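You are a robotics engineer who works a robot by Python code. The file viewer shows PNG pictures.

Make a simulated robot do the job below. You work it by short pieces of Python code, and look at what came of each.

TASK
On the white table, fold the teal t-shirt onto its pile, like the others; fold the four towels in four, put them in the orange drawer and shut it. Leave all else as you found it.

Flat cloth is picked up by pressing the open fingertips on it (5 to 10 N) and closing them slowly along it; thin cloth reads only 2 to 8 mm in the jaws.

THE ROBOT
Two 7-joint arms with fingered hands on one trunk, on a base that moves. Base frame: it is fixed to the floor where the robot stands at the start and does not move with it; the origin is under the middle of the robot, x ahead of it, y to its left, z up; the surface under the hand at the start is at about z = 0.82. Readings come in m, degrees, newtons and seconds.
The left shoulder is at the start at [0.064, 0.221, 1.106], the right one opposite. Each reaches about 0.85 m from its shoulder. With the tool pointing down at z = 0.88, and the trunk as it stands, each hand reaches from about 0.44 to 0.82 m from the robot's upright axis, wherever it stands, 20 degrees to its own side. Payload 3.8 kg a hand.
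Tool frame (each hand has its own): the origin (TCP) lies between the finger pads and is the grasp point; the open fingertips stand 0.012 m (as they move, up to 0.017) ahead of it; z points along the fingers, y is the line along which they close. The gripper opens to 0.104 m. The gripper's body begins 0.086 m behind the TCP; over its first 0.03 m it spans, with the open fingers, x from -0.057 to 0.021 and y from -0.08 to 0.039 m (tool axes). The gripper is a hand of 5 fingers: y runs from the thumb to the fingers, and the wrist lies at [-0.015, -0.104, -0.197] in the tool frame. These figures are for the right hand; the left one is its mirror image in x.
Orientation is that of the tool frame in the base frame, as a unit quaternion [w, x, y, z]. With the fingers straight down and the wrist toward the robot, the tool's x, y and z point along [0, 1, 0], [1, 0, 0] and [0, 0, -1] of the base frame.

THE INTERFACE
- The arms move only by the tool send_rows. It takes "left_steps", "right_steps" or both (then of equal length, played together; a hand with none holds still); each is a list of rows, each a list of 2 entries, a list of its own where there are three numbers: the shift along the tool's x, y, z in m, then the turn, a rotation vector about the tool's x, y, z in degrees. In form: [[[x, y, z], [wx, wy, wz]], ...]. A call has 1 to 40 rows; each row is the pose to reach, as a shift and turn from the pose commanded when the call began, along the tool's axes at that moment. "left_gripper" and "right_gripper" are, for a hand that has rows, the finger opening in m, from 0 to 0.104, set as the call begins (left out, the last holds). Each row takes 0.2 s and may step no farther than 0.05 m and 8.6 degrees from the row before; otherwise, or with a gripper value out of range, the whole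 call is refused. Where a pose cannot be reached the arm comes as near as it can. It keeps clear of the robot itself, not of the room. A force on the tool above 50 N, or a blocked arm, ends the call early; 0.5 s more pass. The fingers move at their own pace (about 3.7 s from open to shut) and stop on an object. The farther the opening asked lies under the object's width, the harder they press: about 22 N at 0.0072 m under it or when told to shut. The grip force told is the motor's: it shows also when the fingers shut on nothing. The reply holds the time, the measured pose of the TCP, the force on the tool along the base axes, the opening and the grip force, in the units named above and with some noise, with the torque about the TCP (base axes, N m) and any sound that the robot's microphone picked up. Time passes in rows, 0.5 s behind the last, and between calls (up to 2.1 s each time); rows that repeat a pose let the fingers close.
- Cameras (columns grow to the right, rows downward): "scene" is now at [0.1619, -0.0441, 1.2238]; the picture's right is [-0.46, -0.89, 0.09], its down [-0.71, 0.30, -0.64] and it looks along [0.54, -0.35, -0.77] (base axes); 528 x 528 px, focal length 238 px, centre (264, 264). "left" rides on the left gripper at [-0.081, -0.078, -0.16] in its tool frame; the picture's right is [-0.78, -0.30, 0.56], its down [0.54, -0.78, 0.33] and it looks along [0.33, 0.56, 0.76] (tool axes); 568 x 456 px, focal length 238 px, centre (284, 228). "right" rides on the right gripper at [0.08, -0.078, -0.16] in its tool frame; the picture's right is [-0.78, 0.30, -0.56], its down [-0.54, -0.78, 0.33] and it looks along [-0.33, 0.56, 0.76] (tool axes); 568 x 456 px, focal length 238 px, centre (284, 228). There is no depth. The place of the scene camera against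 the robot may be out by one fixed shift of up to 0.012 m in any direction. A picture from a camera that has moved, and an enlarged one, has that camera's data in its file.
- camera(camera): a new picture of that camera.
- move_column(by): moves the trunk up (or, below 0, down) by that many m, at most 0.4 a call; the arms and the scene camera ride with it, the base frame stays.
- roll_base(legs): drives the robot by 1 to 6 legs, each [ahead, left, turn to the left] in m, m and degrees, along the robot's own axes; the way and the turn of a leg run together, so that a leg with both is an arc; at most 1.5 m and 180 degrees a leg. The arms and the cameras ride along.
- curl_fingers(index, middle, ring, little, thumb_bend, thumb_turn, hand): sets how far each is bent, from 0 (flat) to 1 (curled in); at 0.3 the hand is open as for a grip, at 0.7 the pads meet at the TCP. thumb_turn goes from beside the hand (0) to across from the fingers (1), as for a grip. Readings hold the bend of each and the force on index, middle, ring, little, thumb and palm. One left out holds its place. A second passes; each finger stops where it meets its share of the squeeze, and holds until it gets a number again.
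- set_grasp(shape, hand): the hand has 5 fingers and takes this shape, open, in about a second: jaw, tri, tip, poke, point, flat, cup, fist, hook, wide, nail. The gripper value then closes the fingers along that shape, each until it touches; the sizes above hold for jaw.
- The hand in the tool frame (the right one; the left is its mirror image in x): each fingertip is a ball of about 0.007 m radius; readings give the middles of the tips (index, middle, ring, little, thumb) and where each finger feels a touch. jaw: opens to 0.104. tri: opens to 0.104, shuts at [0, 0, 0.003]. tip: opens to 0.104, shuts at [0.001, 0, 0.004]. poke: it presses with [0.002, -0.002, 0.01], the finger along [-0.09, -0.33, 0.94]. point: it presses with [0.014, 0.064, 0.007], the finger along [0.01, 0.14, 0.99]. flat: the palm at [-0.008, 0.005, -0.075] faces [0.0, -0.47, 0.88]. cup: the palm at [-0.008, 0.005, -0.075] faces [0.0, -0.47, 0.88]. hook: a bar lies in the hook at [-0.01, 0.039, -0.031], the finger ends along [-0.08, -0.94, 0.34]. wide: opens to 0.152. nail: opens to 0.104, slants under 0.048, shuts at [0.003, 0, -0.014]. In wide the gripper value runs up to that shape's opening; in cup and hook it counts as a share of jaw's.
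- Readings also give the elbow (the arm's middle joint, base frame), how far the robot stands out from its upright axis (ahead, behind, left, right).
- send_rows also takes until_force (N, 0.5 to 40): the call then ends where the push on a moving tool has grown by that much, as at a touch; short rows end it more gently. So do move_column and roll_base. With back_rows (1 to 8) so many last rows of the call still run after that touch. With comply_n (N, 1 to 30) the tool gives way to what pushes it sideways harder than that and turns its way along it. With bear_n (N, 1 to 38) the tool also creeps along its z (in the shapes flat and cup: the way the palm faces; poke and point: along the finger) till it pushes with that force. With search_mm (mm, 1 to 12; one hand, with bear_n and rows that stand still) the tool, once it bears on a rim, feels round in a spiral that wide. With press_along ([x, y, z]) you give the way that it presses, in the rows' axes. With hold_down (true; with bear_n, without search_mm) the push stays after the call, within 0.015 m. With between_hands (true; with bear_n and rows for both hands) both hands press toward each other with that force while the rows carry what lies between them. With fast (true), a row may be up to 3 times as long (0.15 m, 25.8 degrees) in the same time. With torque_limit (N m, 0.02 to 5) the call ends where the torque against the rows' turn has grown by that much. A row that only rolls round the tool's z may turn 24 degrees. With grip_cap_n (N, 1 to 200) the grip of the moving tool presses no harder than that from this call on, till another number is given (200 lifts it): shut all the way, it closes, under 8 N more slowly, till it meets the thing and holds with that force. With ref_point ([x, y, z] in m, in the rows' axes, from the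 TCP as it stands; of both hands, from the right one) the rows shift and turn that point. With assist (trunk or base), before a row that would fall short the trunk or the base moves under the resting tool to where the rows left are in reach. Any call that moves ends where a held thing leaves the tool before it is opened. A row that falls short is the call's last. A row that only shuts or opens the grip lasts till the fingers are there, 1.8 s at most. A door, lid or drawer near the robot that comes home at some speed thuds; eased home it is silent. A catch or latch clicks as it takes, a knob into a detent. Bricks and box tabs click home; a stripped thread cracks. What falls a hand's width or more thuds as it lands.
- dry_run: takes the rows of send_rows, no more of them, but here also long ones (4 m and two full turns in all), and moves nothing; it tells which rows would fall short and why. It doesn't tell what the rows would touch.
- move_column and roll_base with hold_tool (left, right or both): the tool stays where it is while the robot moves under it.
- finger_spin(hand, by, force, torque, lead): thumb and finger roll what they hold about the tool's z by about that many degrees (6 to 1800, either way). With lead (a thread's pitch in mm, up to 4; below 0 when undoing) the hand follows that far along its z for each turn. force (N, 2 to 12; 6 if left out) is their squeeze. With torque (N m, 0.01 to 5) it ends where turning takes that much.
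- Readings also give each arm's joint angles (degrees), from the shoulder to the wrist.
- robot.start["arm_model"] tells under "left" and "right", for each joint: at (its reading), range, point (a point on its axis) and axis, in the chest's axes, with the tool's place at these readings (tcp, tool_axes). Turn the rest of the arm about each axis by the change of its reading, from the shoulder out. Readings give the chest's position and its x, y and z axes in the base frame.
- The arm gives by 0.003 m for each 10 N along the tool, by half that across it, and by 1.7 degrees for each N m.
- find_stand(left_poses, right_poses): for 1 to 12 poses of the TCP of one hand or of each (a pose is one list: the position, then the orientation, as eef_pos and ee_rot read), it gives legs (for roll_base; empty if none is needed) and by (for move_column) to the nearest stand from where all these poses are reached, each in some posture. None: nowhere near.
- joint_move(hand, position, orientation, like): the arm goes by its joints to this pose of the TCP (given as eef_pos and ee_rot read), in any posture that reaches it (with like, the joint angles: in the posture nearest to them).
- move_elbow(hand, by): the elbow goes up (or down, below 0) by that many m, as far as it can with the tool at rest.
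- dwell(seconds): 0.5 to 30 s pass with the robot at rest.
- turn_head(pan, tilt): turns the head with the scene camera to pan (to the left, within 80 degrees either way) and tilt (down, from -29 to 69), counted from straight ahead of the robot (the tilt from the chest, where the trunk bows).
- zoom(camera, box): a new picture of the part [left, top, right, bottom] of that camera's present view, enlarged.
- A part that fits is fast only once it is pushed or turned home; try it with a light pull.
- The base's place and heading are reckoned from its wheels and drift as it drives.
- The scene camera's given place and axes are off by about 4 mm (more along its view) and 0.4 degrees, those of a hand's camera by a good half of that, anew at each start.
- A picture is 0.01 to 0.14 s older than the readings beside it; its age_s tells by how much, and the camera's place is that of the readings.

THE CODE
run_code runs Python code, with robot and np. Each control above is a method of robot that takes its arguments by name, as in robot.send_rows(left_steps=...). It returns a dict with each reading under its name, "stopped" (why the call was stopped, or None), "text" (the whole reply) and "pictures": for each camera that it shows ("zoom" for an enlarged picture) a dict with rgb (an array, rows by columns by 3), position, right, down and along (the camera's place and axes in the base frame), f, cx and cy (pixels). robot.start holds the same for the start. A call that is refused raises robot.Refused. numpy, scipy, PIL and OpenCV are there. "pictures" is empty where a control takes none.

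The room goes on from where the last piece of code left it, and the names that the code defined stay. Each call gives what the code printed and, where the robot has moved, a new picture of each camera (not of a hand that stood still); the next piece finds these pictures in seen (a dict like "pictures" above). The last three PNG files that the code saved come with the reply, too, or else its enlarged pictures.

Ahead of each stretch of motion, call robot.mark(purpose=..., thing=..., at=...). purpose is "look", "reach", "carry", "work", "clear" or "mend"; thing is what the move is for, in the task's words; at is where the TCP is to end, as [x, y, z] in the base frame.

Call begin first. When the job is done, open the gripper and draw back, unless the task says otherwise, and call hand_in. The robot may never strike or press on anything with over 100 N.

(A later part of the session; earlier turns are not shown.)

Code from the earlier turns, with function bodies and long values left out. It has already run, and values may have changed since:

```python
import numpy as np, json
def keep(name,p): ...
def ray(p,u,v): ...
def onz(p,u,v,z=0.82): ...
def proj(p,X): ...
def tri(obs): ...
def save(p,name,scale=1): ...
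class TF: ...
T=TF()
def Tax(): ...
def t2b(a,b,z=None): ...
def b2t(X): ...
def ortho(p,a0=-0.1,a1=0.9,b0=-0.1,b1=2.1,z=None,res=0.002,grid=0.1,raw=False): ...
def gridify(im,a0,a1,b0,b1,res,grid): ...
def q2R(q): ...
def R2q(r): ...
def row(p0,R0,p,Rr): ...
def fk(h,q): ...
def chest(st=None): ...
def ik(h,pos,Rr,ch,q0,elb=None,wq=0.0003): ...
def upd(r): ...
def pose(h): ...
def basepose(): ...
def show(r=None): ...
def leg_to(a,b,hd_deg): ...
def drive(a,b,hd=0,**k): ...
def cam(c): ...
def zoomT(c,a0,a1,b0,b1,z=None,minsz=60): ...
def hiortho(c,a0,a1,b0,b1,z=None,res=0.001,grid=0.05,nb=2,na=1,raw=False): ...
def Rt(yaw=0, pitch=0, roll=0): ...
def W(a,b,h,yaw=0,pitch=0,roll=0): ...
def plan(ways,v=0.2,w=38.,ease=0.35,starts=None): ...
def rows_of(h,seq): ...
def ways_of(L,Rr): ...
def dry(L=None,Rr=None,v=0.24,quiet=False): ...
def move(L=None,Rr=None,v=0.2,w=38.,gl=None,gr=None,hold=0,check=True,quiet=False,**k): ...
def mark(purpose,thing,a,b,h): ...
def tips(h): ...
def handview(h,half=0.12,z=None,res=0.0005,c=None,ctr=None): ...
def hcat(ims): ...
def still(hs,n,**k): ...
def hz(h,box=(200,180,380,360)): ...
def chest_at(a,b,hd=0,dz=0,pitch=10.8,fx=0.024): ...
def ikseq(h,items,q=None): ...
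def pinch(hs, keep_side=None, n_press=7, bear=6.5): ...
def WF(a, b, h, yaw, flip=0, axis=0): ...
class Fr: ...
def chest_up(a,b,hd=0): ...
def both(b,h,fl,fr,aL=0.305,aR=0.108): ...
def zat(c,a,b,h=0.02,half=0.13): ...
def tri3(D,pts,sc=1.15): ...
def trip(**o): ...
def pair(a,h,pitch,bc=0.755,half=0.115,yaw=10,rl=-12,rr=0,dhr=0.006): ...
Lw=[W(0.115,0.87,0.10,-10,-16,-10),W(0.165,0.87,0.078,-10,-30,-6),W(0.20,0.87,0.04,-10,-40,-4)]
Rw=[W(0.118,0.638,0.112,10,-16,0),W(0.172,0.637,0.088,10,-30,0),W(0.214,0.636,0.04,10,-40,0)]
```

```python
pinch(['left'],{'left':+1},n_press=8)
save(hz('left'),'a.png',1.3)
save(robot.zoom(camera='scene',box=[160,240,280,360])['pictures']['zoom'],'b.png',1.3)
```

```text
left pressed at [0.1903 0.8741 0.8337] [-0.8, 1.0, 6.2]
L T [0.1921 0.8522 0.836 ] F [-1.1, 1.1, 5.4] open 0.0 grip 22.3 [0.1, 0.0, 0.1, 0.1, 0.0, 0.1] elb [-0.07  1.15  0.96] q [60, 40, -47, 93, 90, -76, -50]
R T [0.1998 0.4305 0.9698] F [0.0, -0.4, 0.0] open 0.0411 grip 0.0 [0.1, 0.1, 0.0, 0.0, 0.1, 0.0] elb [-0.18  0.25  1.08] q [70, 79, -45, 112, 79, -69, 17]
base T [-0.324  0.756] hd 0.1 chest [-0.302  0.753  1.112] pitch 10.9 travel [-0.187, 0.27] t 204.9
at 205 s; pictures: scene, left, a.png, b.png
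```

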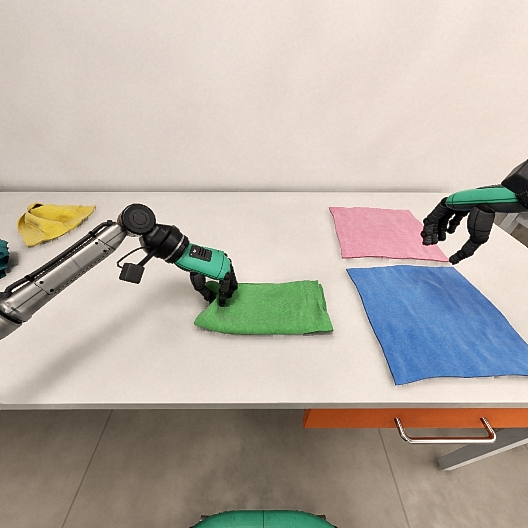

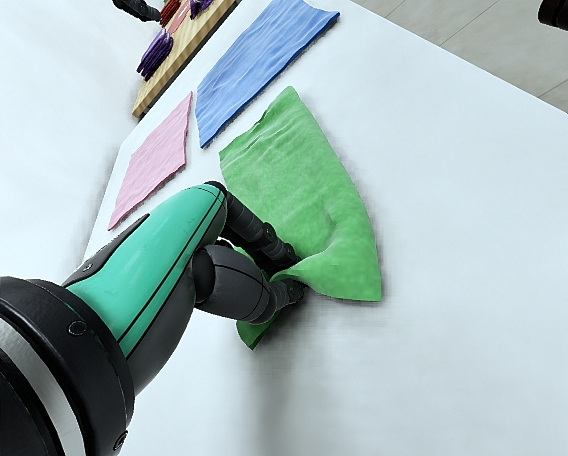

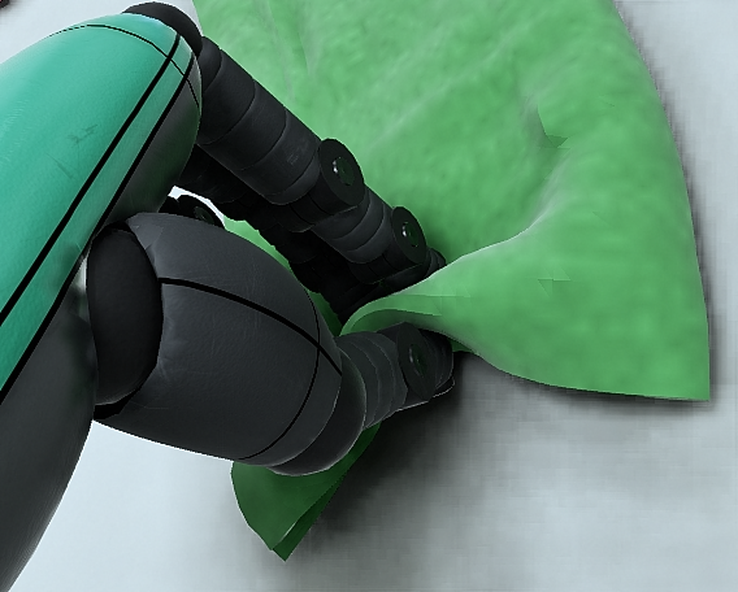

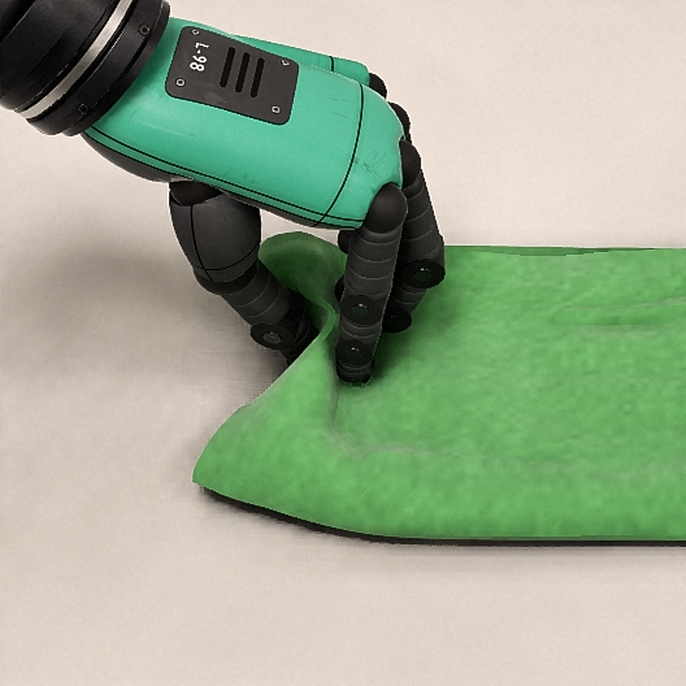

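```python
mark('work','green towel',0.191,0.664,0.045)
Lw=[W(0.191,0.838,0.055,-88,0),W(0.191,0.795,0.093,-88,-10),W(0.191,0.745,0.10,-88,-22),W(0.191,0.695,0.078,-88,-36),W(0.191,0.666,0.046,-88,-45)]
move(Lw,None,v=0.09)
save(hiortho('scene',0.0,0.4,0.55,0.95,z=0.832,nb=1,res=0.0006),'a.png')
save(hcat([hiortho(c,0.0,0.4,0.55,0.95,z=0.83,nb=1,res=0.0007) for c in('left','right')]),'b.png')
```

```text
L T [0.1911 0.6657 0.862 ] F [-0.8, 0.1, 0.0] open 0.0 grip 22.0 [0.0, 0.1, 0.1, 0.0, 0.0, 0.1] elb [0.01 0.86 1.08] q [96, -18, -88, 39, 80, -96, -31]
R T [0.2002 0.4303 0.9695] F [-0.1, -0.3, 0.0] open 0.0411 grip 0.1 [0.0, 0.0, 0.0, 0.0, 0.0, 0.0] elb [-0.18  0.25  1.08] q [69, 79, -45, 112, 79, -69, 17]
base T [-0.324  0.756] hd 0.1 chest [-0.301  0.753  1.113] pitch 10.9 travel [-0.187, 0.27] t 208.6
at 209 s; pictures: scene, left, a.png, b.png
```

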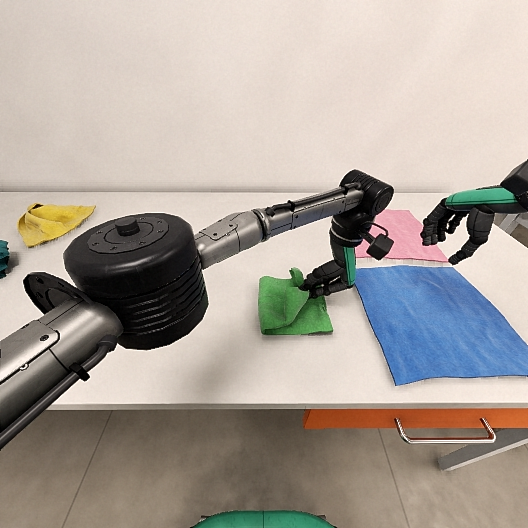

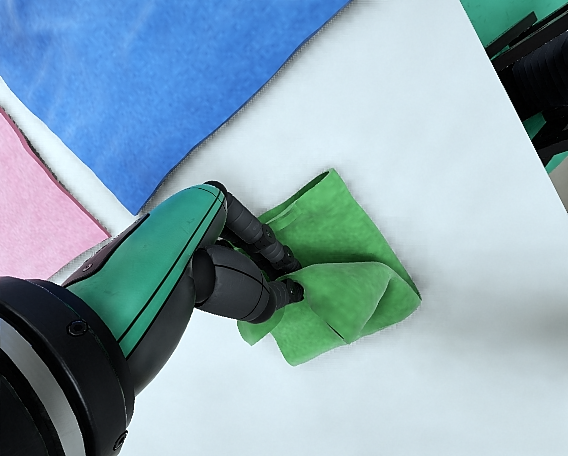

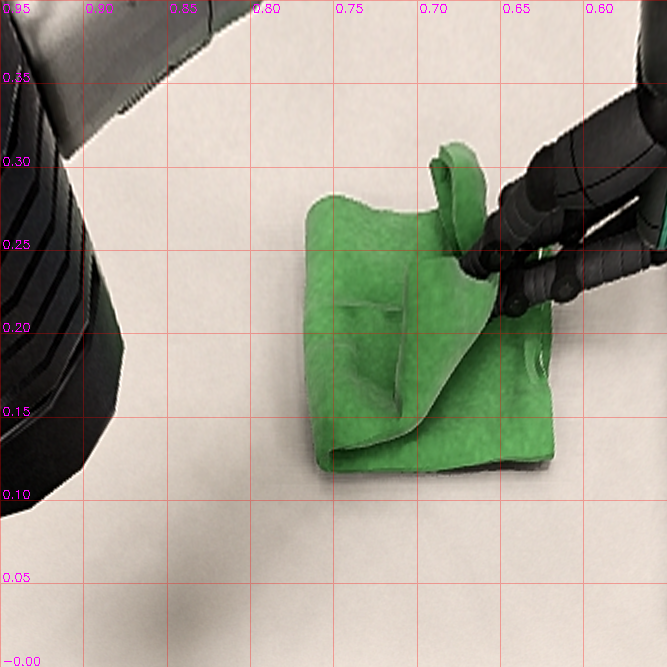

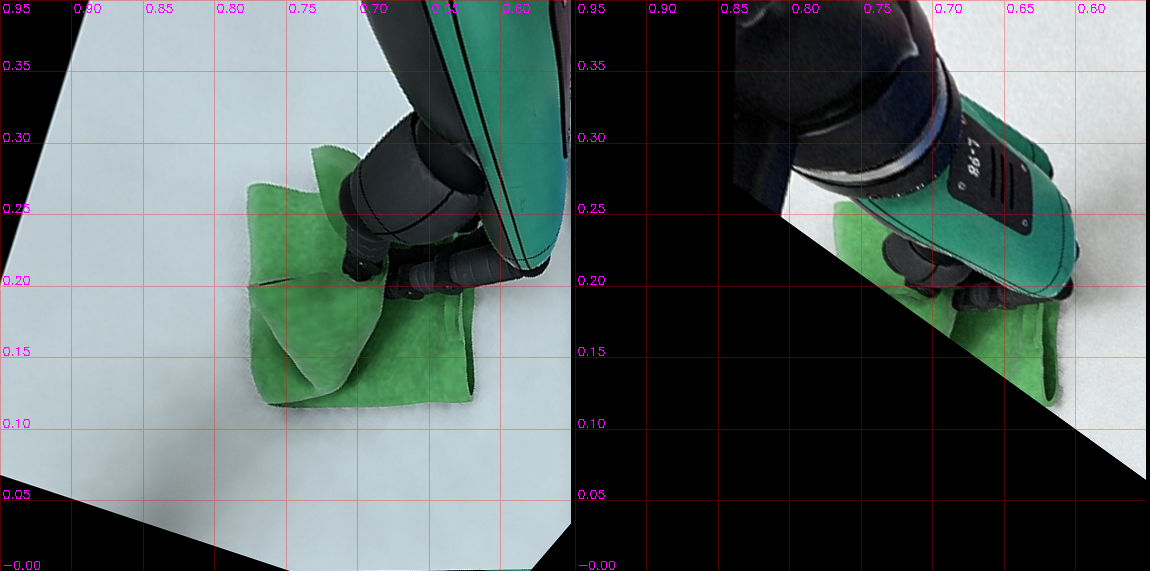

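```python
move(W(0.189,0.648,0.044,-88,-48),None,v=0.05,quiet=True)
mark('clear','green towel',0.189,0.638,0.048)
move(W(0.189,0.638,0.048,-88,-48),None,v=0.02,gl=0.04,hold=3)
save(robot.zoom(camera='scene',box=[240,240,360,360])['pictures']['zoom'],'b.png',1.3)
save(hz('left',(120,140,380,400)),'a.png',1.3)
```

```text
DRY 1 left hand would fall short: row 1 (row 1: joint 2 at its end (1 is at the shoulder); short by 0.006 m and 1.0 degrees; the last pose is in reach with the trunk moved by -0.05 m; with assist the robot looks for a place from which the rows are in reach)
Traceback (most recent call last):
  File "code60", line 2, in <module>
    move(W(0.189,0.648,0.044,-88,-48),None,v=0.05,quiet=True)
    ~~~~^^^^^^^^^^^^^^^^^^^^^^^^^^^^^^^^^^^^^^^^^^^^^^^^^^^^^
  File "code11", line 36, in move
    dry(L,Rr); raise RuntimeError('would fall short')
               ^^^^^^^^^^^^^^^^^^^^^^^^^^^^^^^^^^^^^^
RuntimeError: would fall short
at 209 s; pictures: scene
```

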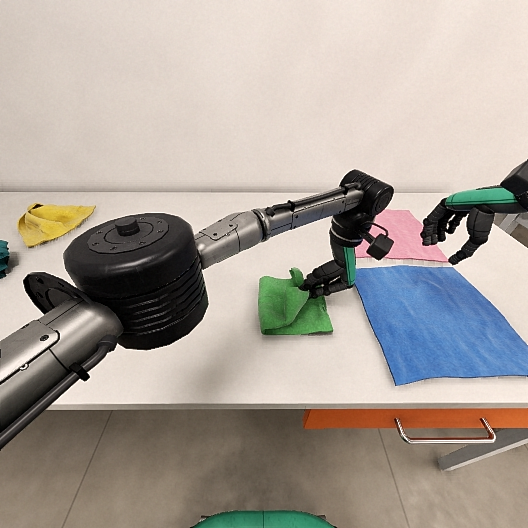

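```python
mark('work','green towel',0.189,0.648,0.042)
move(W(0.189,0.648,0.042,-86,-40),None,v=0.05,quiet=True)
mark('clear','green towel',0.189,0.638,0.046)
move(W(0.189,0.638,0.046,-86,-37),None,v=0.02,gl=0.04,hold=3)
save(robot.zoom(camera='scene',box=[240,240,360,360])['pictures']['zoom'],'b.png',1.3)
save(hz('left',(120,140,380,400)),'a.png',1.3)
```

```text
L T [0.1887 0.6374 0.8664] F [-0.7, 0.2, 0.2] open 0.0411 grip 0.1 [0.0, 0.0, 0.1, 0.0, 0.0, 0.1] elb [0.01 0.87 1.08] q [96, -16, -84, 44, 81, -91, -27]
R T [0.2004 0.4303 0.9694] F [0.0, -0.6, 0.1] open 0.0411 grip 0.0 [0.0, 0.0, 0.0, 0.0, 0.0, 0.0] elb [-0.18  0.25  1.08] q [69, 79, -45, 112, 79, -69, 17]
base T [-0.324  0.756] hd 0.1 chest [-0.301  0.753  1.113] pitch 10.9 travel [-0.187, 0.27] t 211.7
at 212 s; pictures: scene, left, b.png, a.png
```

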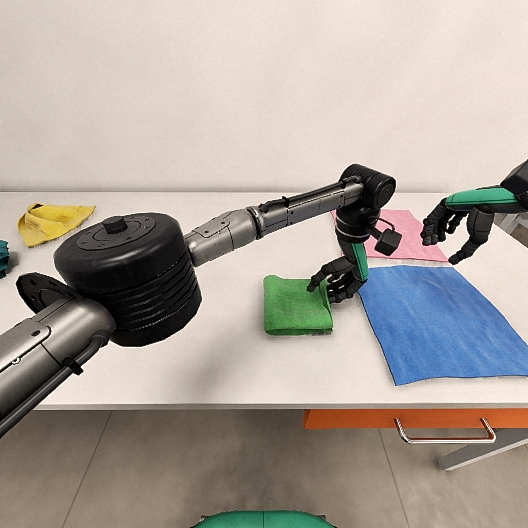

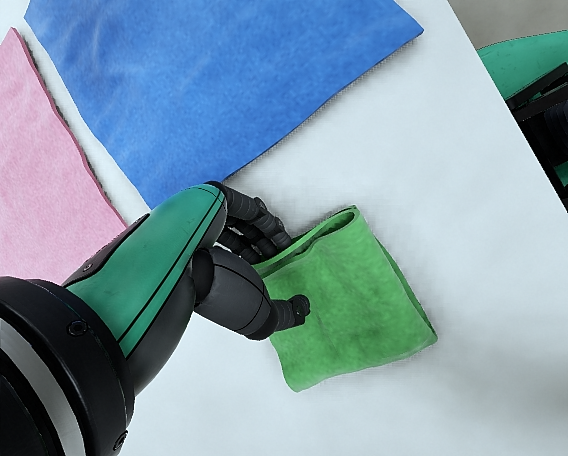

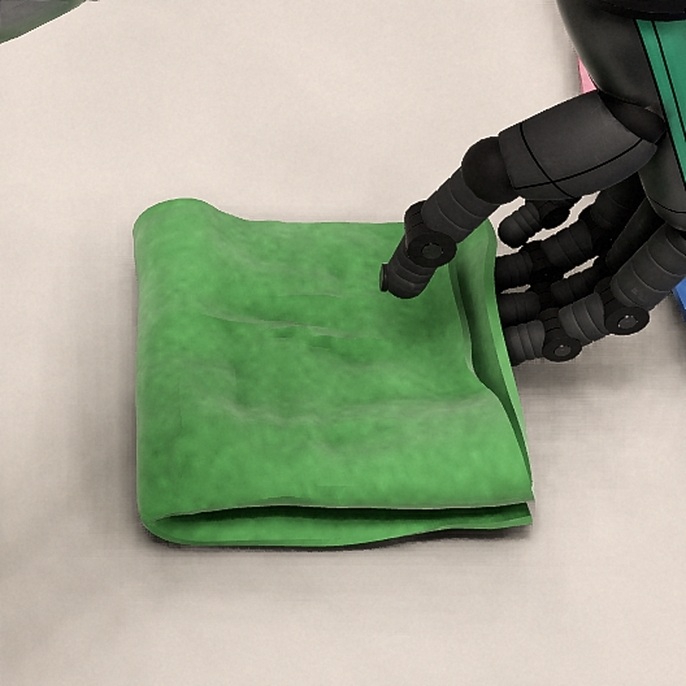

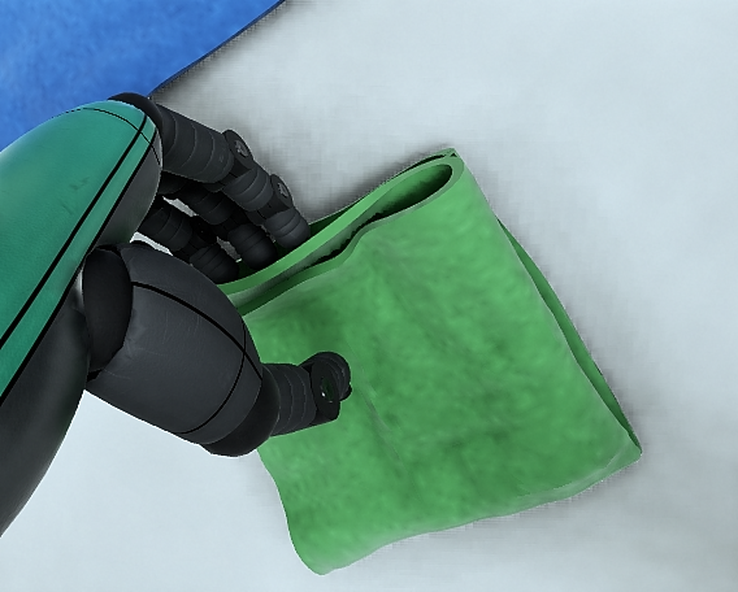

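```python
mark('clear','green towel',0.2,0.63,0.11)
move([W(0.189,0.615,0.055,-84,-26),W(0.2,0.63,0.11,-70,-12),W(0.33,0.88,0.14,-10,1.5)],None,v=0.2,gl=0.037,quiet=True)
save(hiortho('scene',0.0,0.4,0.55,0.95,z=0.84,nb=1,res=0.0006),'a.png')
mark('reach','yellow towel',0.42,1.425,0.08)
drive(-0.25,1.08,15)
move([W(0.40,1.40,0.12,18,1.5),W(0.42,1.42,0.075,25,1.5)],None,v=0.18)
save(handview('left',z=0.828),'b.png',1.4)
```

```text
L T [0.3495 1.3712 0.9592] F [-0.7, 0.1, 0.1] open 0.0385 grip 0.1 [0.1, 0.1, 0.1, 0.1, 0.0, 0.1] elb [-0.05  1.52  1.09] q [96, 38, -75, 86, 62, -71, 39]
R T [0.3414 0.9026 0.9697] F [-0.1, -0.6, 0.1] open 0.0411 grip 0.0 [0.0, 0.0, 0.1, 0.0, 0.0, 0.0] elb [0.02 0.63 1.08] q [69, 79, -45, 112, 80, -69, 17]
base T [-0.249  1.078] hd 15.4 chest [-0.227  1.083  1.112] pitch 10.9 travel [-0.187, 0.269] t 217.9
L T [0.4197 1.4204 0.8949] F [-0.6, 0.1, 0.4] open 0.0385 grip 0.1 [0.0, 0.0, 0.1, 0.0, 0.1, 0.1] elb [-0.    1.47  1.07] q [93, 24, -77, 59, 51, -67, 48]
R T [0.3414 0.9029 0.9698] F [0.2, -0.7, 0.0] open 0.0411 grip 0.0 [0.1, 0.0, 0.0, 0.0, 0.1, 0.1] elb [0.02 0.63 1.08] q [69, 79, -45, 112, 80, -69, 17]
base T [-0.249  1.078] hd 15.4 chest [-0.227  1.083  1.112] pitch 10.9 travel [-0.187, 0.269] t 219.4
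at 219 s; pictures: scene, right, left, a.png, b.png
```

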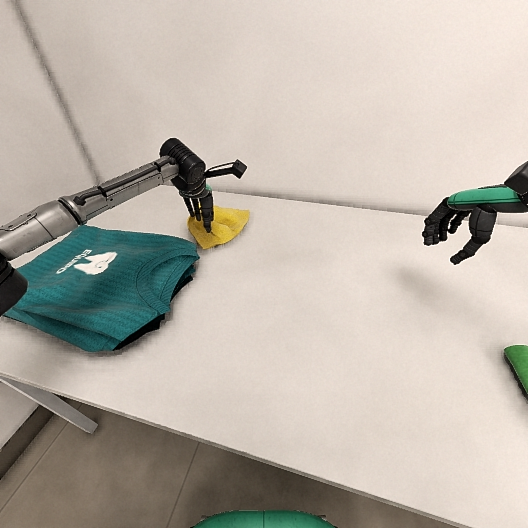

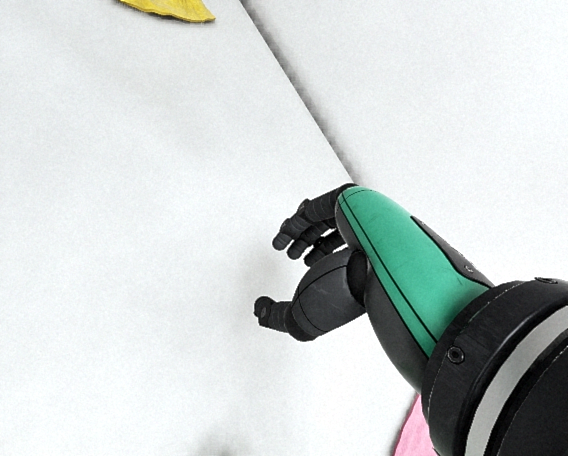

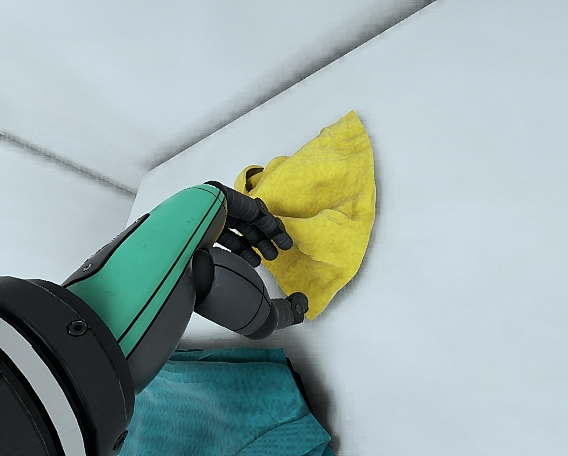

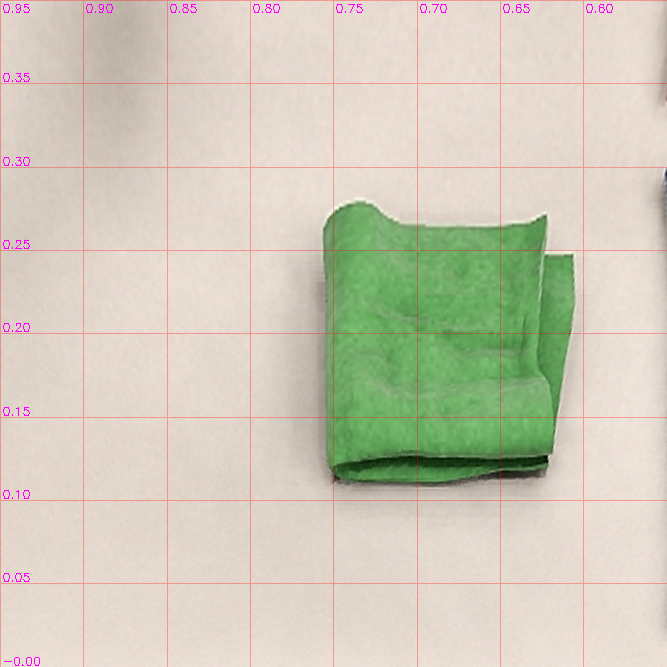

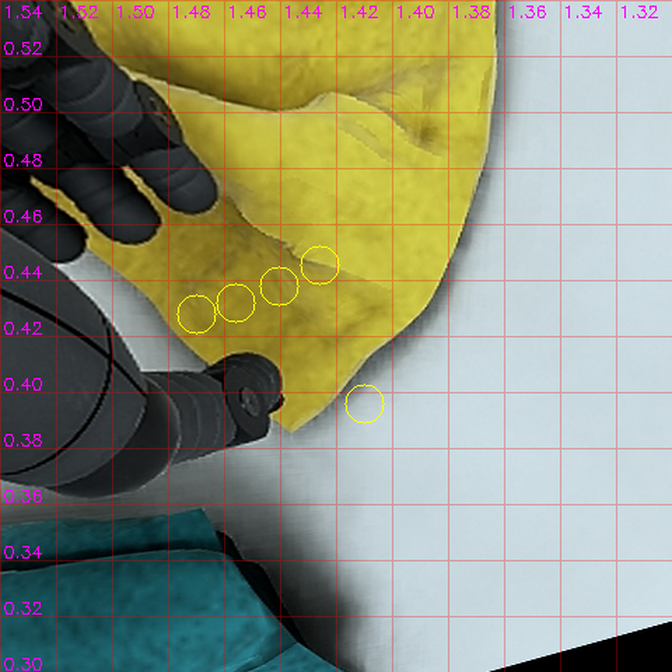

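```python
mark('reach','yellow towel',0.412,1.432,0.014)
move(W(0.412,1.432,0.028,30,2.5),None,v=0.09,quiet=True)
pinch(['left'],{'left':+1},n_press=8)
save(hz('left',(150,150,400,400)),'a.png',1.3)
```

```text
left pressed at [0.4129 1.4321 0.8334] [-0.9, 0.7, 6.3]
L T [0.4303 1.4405 0.8349] F [-1.7, -0.2, 6.3] open 0.0 grip 22.3 [0.1, 0.0, 0.0, 0.0, 0.0, 0.0] elb [0.   1.45 1.05] q [89, 21, -80, 52, 46, -60, 54]
R T [0.3406 0.9024 0.9703] F [-0.2, -0.5, 0.0] open 0.0411 grip 0.1 [0.0, 0.1, 0.1, 0.0, 0.1, 0.1] elb [0.02 0.63 1.08] q [69, 79, -45, 112, 80, -69, 17]
base T [-0.249  1.078] hd 15.4 chest [-0.228  1.083  1.112] pitch 10.9 travel [-0.187, 0.269] t 224.8
at 225 s; pictures: scene, left, a.png
```

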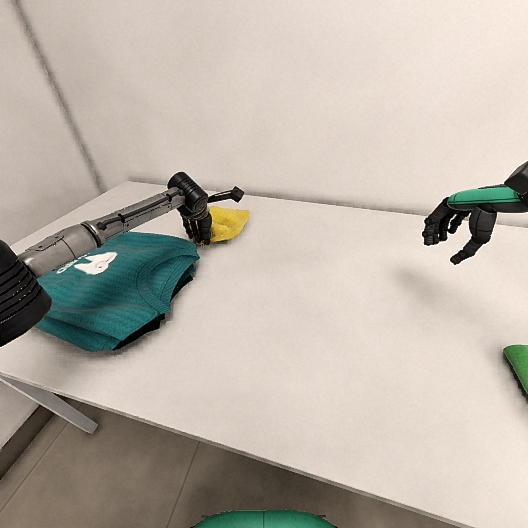

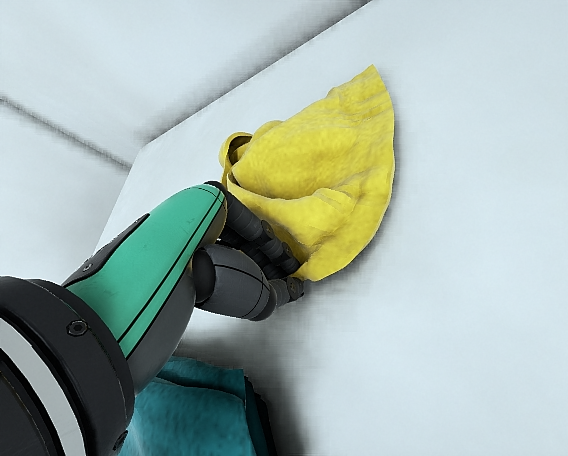

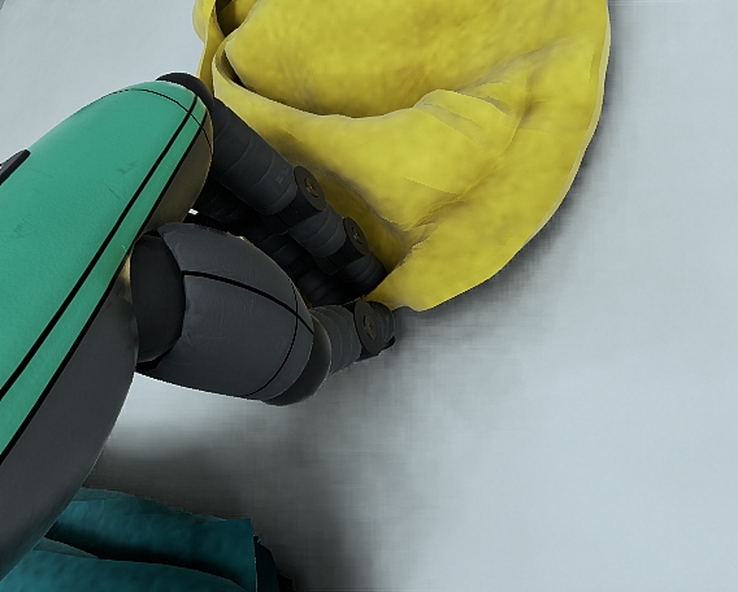

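```python
mark('carry','yellow towel',0.25,1.035,0.45)
move([W(0.44,1.43,0.12,25,6),W(0.43,1.38,0.33,5,16),W(0.36,1.33,0.44,-10,20),W(0.283,1.313,0.455,-15,22)],None,v=0.17,quiet=True)
drive(-0.325,0.95,0)
for c in('scene','left','right'): cam(c)
save(robot.zoom(camera='scene',box=[100,0,400,330])['pictures']['zoom'],'a.png',1.5)
```

```text
L T [0.2519 1.0244 1.2712] F [-0.2, -0.2, 0.1] open 0.0 grip 22.1 [0.0, 0.0, 0.0, 0.0, 0.0, 0.1] elb [-0.02  1.32  1.18] q [115, 36, -54, 88, 77, -80, 22]
R T [0.1898 0.6145 0.9696] F [-0.1, -0.6, -0.1] open 0.0411 grip 0.0 [0.0, 0.0, 0.1, 0.0, 0.0, 0.1] elb [-0.2   0.44  1.08] q [70, 79, -45, 112, 80, -69, 17]
base T [-0.329  0.948] hd -1.4 chest [-0.304  0.949  1.112] pitch 11.0 travel [-0.187, 0.27] t 231.3
at 233 s; pictures: scene, right, left, a.png
```

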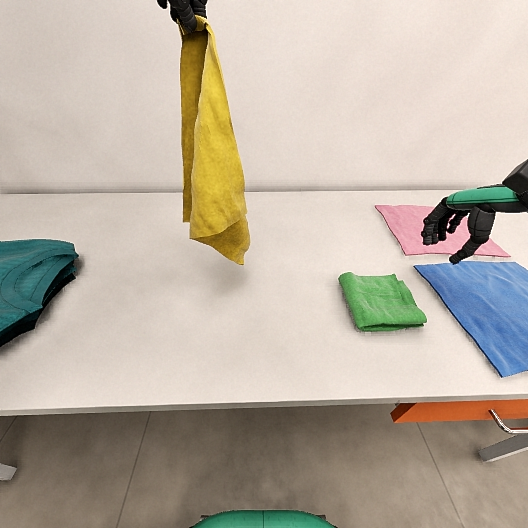

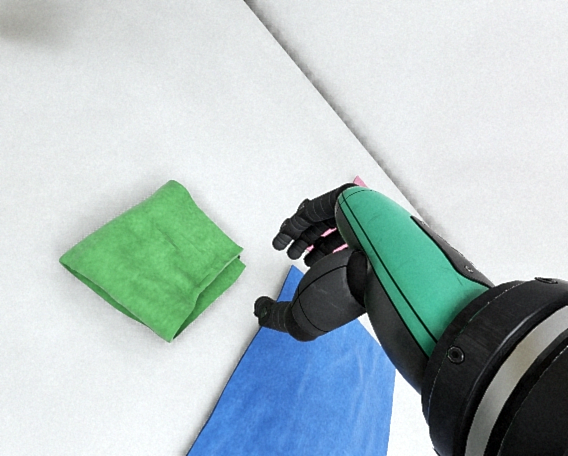

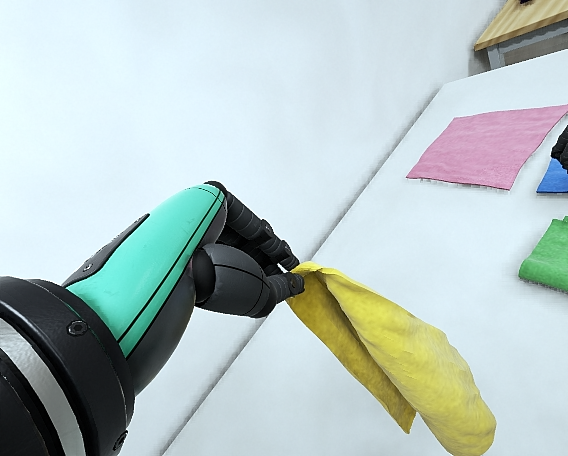

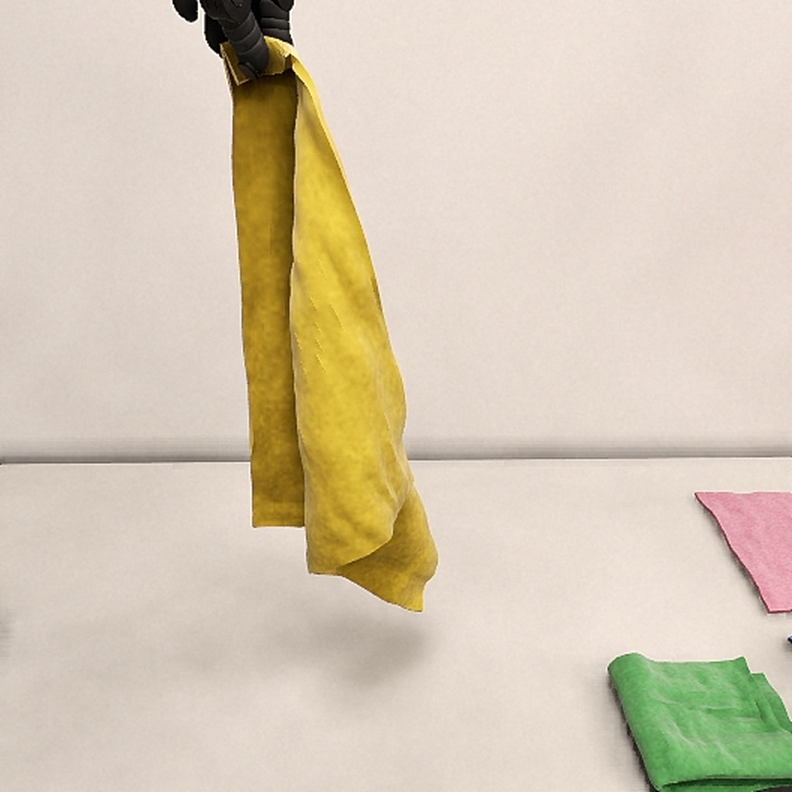

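```python
mark('reach','yellow towel',0.24,0.86,0.23)
move(W(0.25,1.025,0.455,-62,22),W(0.245,0.845,0.235,25,0,55),v=0.16,w=30,gr=0.038)
for c in('scene','left','right'): cam(c)
D={'scene':robot.zoom(camera='scene',box=[170,140,320,290])['pictures']['zoom'],'right':robot.zoom(camera='right',box=[70,120,380,370])['pictures']['zoom'],'left':robot.zoom(camera='left',box=[290,230,550,440])['pictures']['zoom']}
save(hcat([D[c]['rgb'] for c in D]),'a.png',1.15)
```

```text
L T [0.249  1.0242 1.2751] F [-0.6, 0.3, 0.1] open 0.0 grip 21.6 [0.0, 0.0, 0.0, 0.0, 0.1, 0.0] elb [-0.    1.29  1.17] q [111, 30, -44, 70, 98, -84, -15]
R T [0.2446 0.8453 1.0558] F [-0.4, -0.4, -0.2] open 0.0366 grip 0.1 [0.0, 0.0, 0.0, 0.1, 0.0, 0.0] elb [-0.06  0.54  1.02] q [74, 42, -40, 84, 108, -70, 23]
base T [-0.329  0.948] hd -1.4 chest [-0.304  0.948  1.112] pitch 10.9 travel [-0.187, 0.27] t 236.2
at 238 s; pictures: scene, right, left, a.png
```

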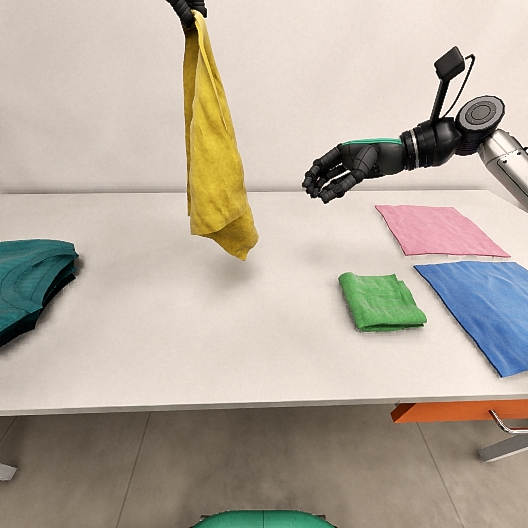

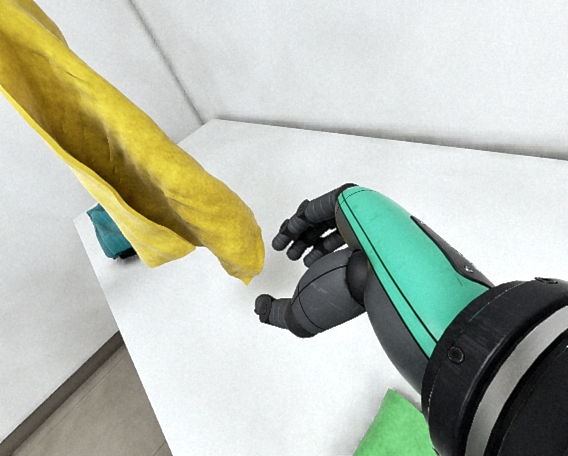

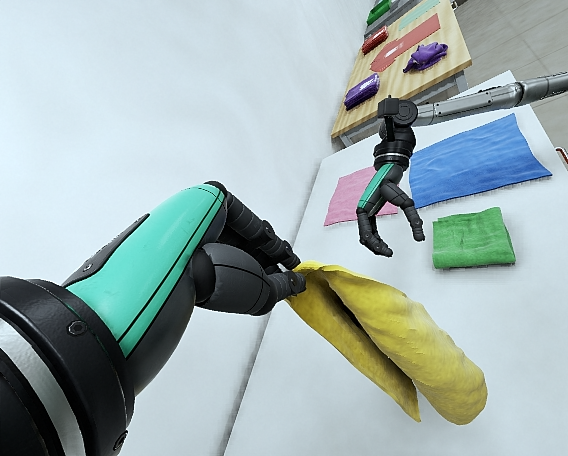

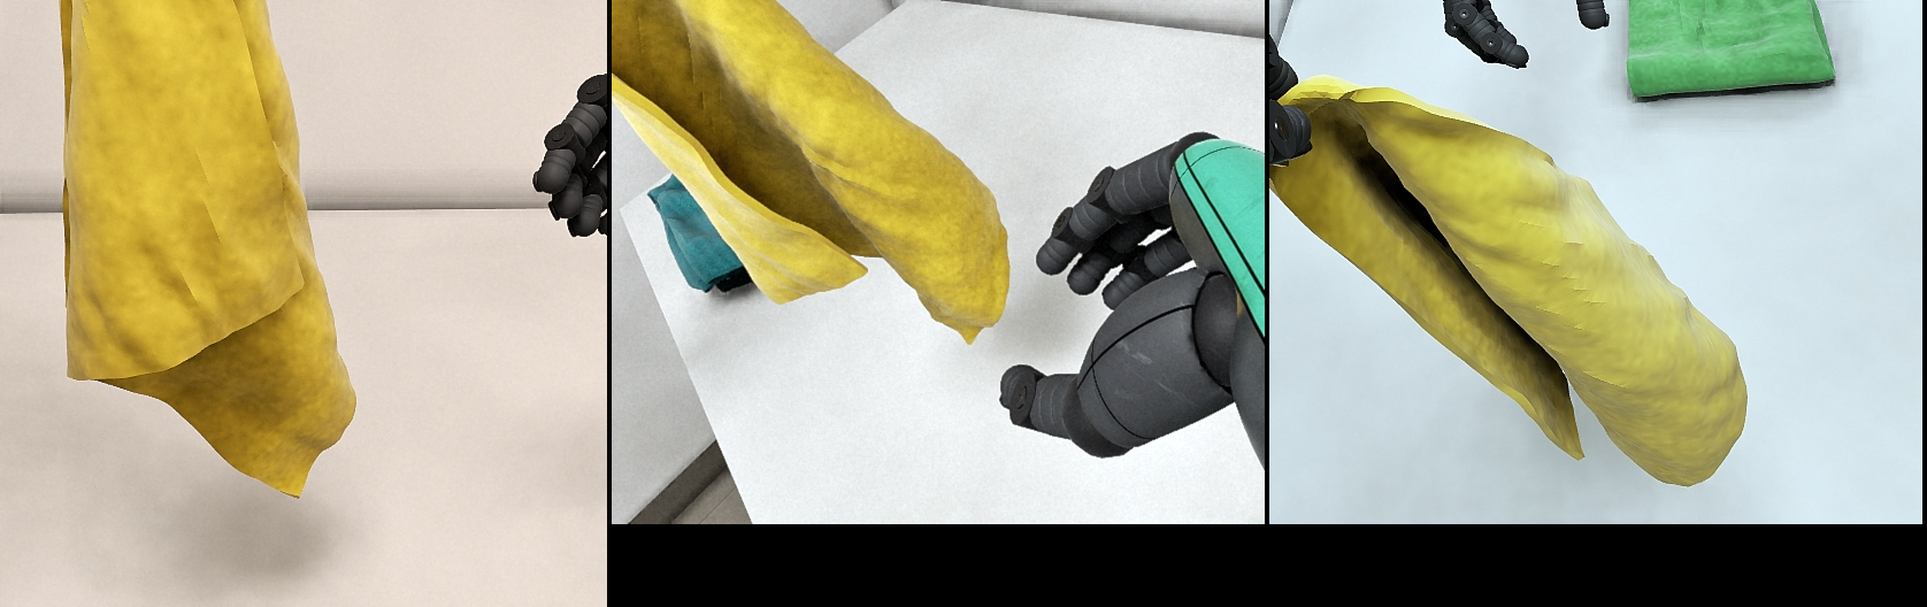

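```python
print('Y2',tri3(D,dict(scene=(302,286),right=(867,270))))
print('mid',tri3(D,dict(scene=(170,364),right=(783,303))))
print('Y3',tri3(D,dict(scene=(298,497),right=(970,344))))
print('index',tri3(D,dict(scene=(555,180),right=(1053,258),left=(1516,55))), (tips('right')-[0,0,T.z]).round(3)[0])
D={'scene':robot.zoom(camera='scene',box=[170,140,320,290])['pictures']['zoom'],'right':robot.zoom(camera='right',box=[70,120,380,370])['pictures']['zoom'],'left':robot.zoom(camera='left',box=[290,230,550,440])['pictures']['zoom']}
save(hcat([D[c]['rgb'] for c in D]),'a.png',1.15)
```

```text
Y2 (array([0.212, 0.97 , 0.223]), [array([3.9, 5.7]), array([-2.1, -4.7])])
mid (array([0.168, 1.018, 0.212]), [array([6.7, 9.2]), array([-3.1, -6.5])])
Y3 (array([0.224, 0.98 , 0.101]), [array([0.9, 1. ]), array([-0.3, -0.9])])
index (array([0.265, 0.861, 0.244]), [array([-0.3,  6.3]), array([-0.9, -6.9]), array([ 0.8, -2.4])]) [0.266 0.863 0.238]
at 241 s; pictures: a.png
```

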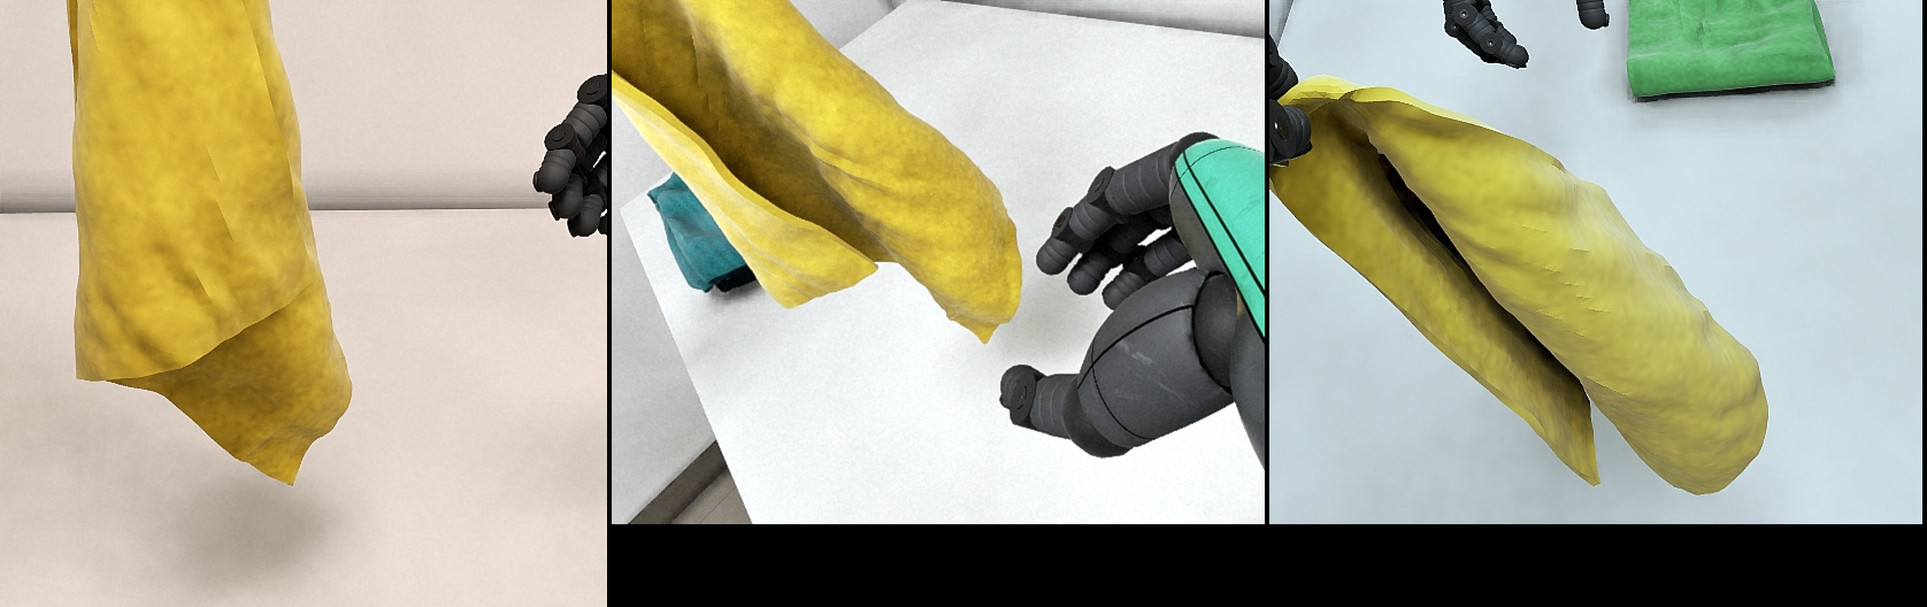

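```python
Y2,e=tri3(D,dict(scene=(310,286),right=(877,267))); print(Y2,e)
Y2=Y2+[0.001,0.001,-0.005]
s=np.array([-np.sin(np.radians(40)),np.cos(np.radians(40)),0])
mark('reach','yellow towel',*(Y2+0.027*s+[0,0,0.014]))
move(None,W(*(Y2-0.03*s+[0,0,0.02]),40,0,55),v=0.12,gr=0.033)
for c in('scene','left','right'): cam(c)
D={'scene':robot.zoom(camera='scene',box=[190,140,310,260])['pictures']['zoom'],'right':robot.zoom(camera='right',box=[130,150,380,350])['pictures']['zoom'],'left':robot.zoom(camera='left',box=[330,240,520,392])['pictures']['zoom']}
save(hcat([D[c]['rgb'] for c in D]),'a.png',1.15)
```

```text
[0.217 0.967 0.221] [array([3.1, 4.5]), array([-1.7, -3.7])]
L T [0.2491 1.0242 1.2751] F [-0.6, 0.2, 0.0] open 0.0 grip 21.8 [0.0, 0.1, 0.0, 0.0, 0.0, 0.0] elb [-0.    1.29  1.17] q [111, 30, -44, 70, 98, -84, -15]
R T [0.2375 0.9442 1.0559] F [-0.3, -0.5, -0.4] open 0.0348 grip 0.0 [0.1, 0.0, 0.1, 0.0, 0.0, 0.0] elb [-0.01  0.62  1.03] q [81, 25, -45, 71, 108, -76, 16]
base T [-0.329  0.948] hd -1.4 chest [-0.305  0.948  1.112] pitch 10.9 travel [-0.187, 0.27] t 243.3
at 244 s; pictures: scene, right, a.png
```

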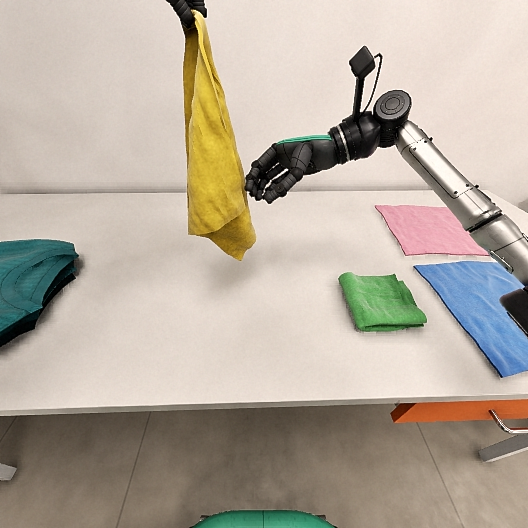

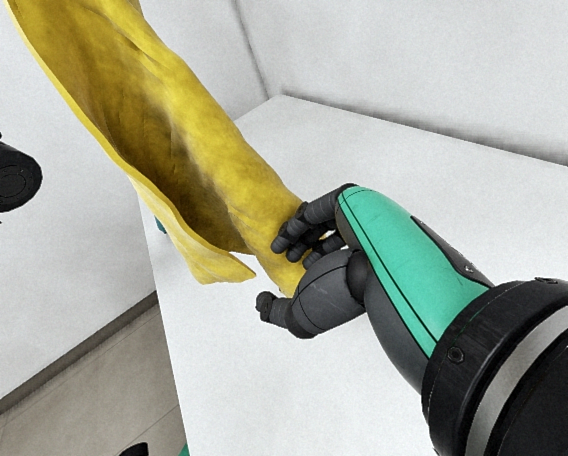

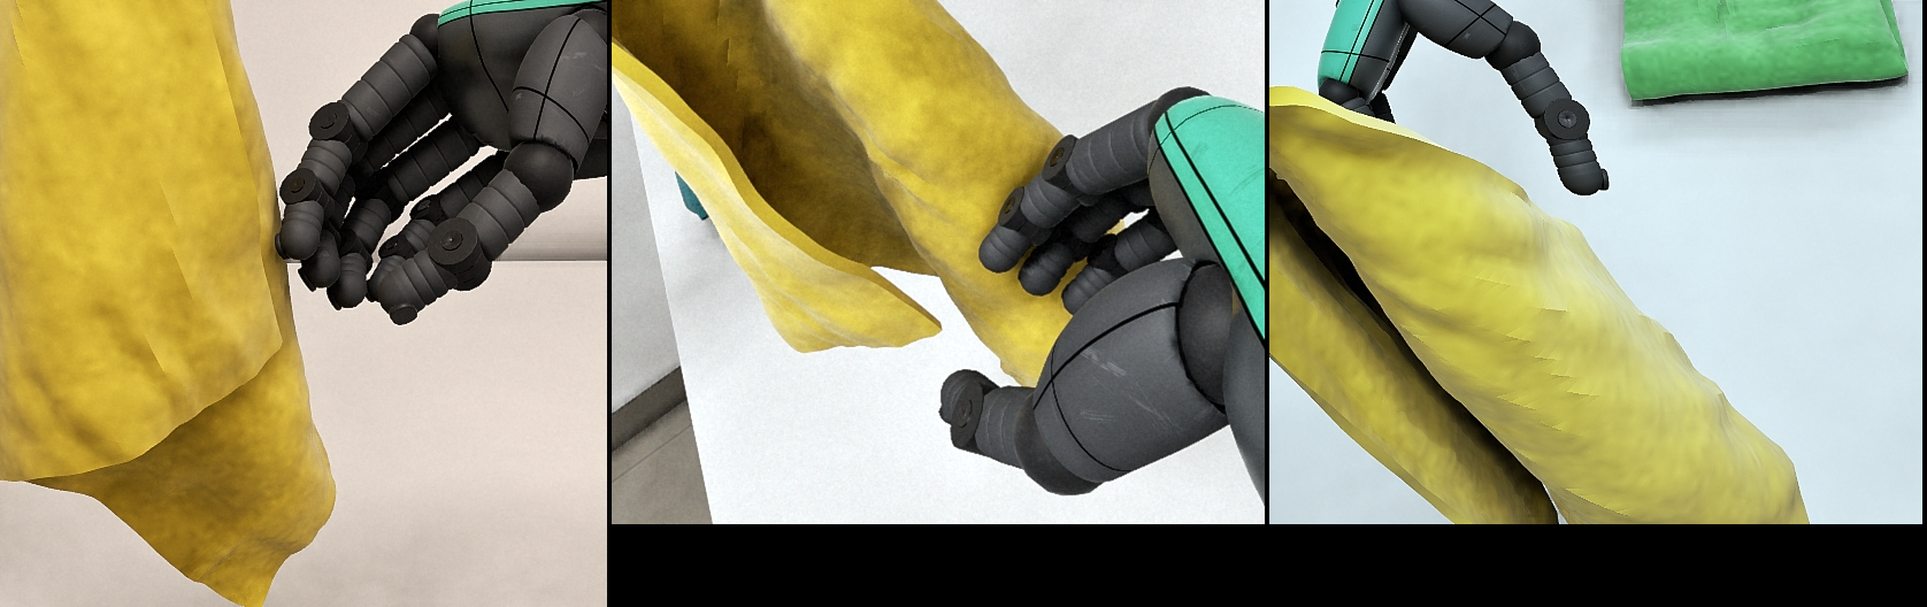

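```python
Y2,e=tri3(D,dict(scene=(281,346),right=(941,328))); print(Y2,e)
Y2=Y2+[0.001,0.001,-0.005]
n=np.array([s[1],-s[0],0])
move(None,[W(*(Y2-0.005*s-0.004*n+[0,0,0.018]),40,0,55),W(*(Y2+0.026*s-0.003*n+[0,0,0.016]),40,0,55)],v=0.07,quiet=True)
r=still(['right'],7,right_gripper=0.0); show(r)
for c in('scene','left','right'): cam(c)
D={'scene':robot.zoom(camera='scene',box=[190,140,310,260])['pictures']['zoom'],'right':robot.zoom(camera='right',box=[130,150,380,350])['pictures']['zoom']}
save(hcat([D[c]['rgb'] for c in D]),'a.png',1.15)
```

```text
[0.22  0.968 0.224] [array([4.7, 3.9]), array([-2. , -5.5])]
L T [0.2492 1.0244 1.2749] F [-0.6, 0.2, 0.0] open 0.0 grip 22.2 [0.0, 0.0, 0.0, 0.0, 0.0, 0.1] elb [-0.    1.29  1.17] q [111, 30, -44, 70, 98, -84, -15]
R T [0.2023 0.9877 1.0553] F [-0.3, -0.3, -0.4] open 0.0 grip 22.0 [0.1, 0.0, 0.1, 0.0, 0.0, 0.0] elb [-0.01  0.61  1.02] q [79, 26, -48, 82, 106, -70, 24]
base T [-0.329  0.948] hd -1.4 chest [-0.304  0.948  1.112] pitch 10.9 travel [-0.187, 0.27] t 249.6
at 251 s; pictures: scene, right, a.png
```

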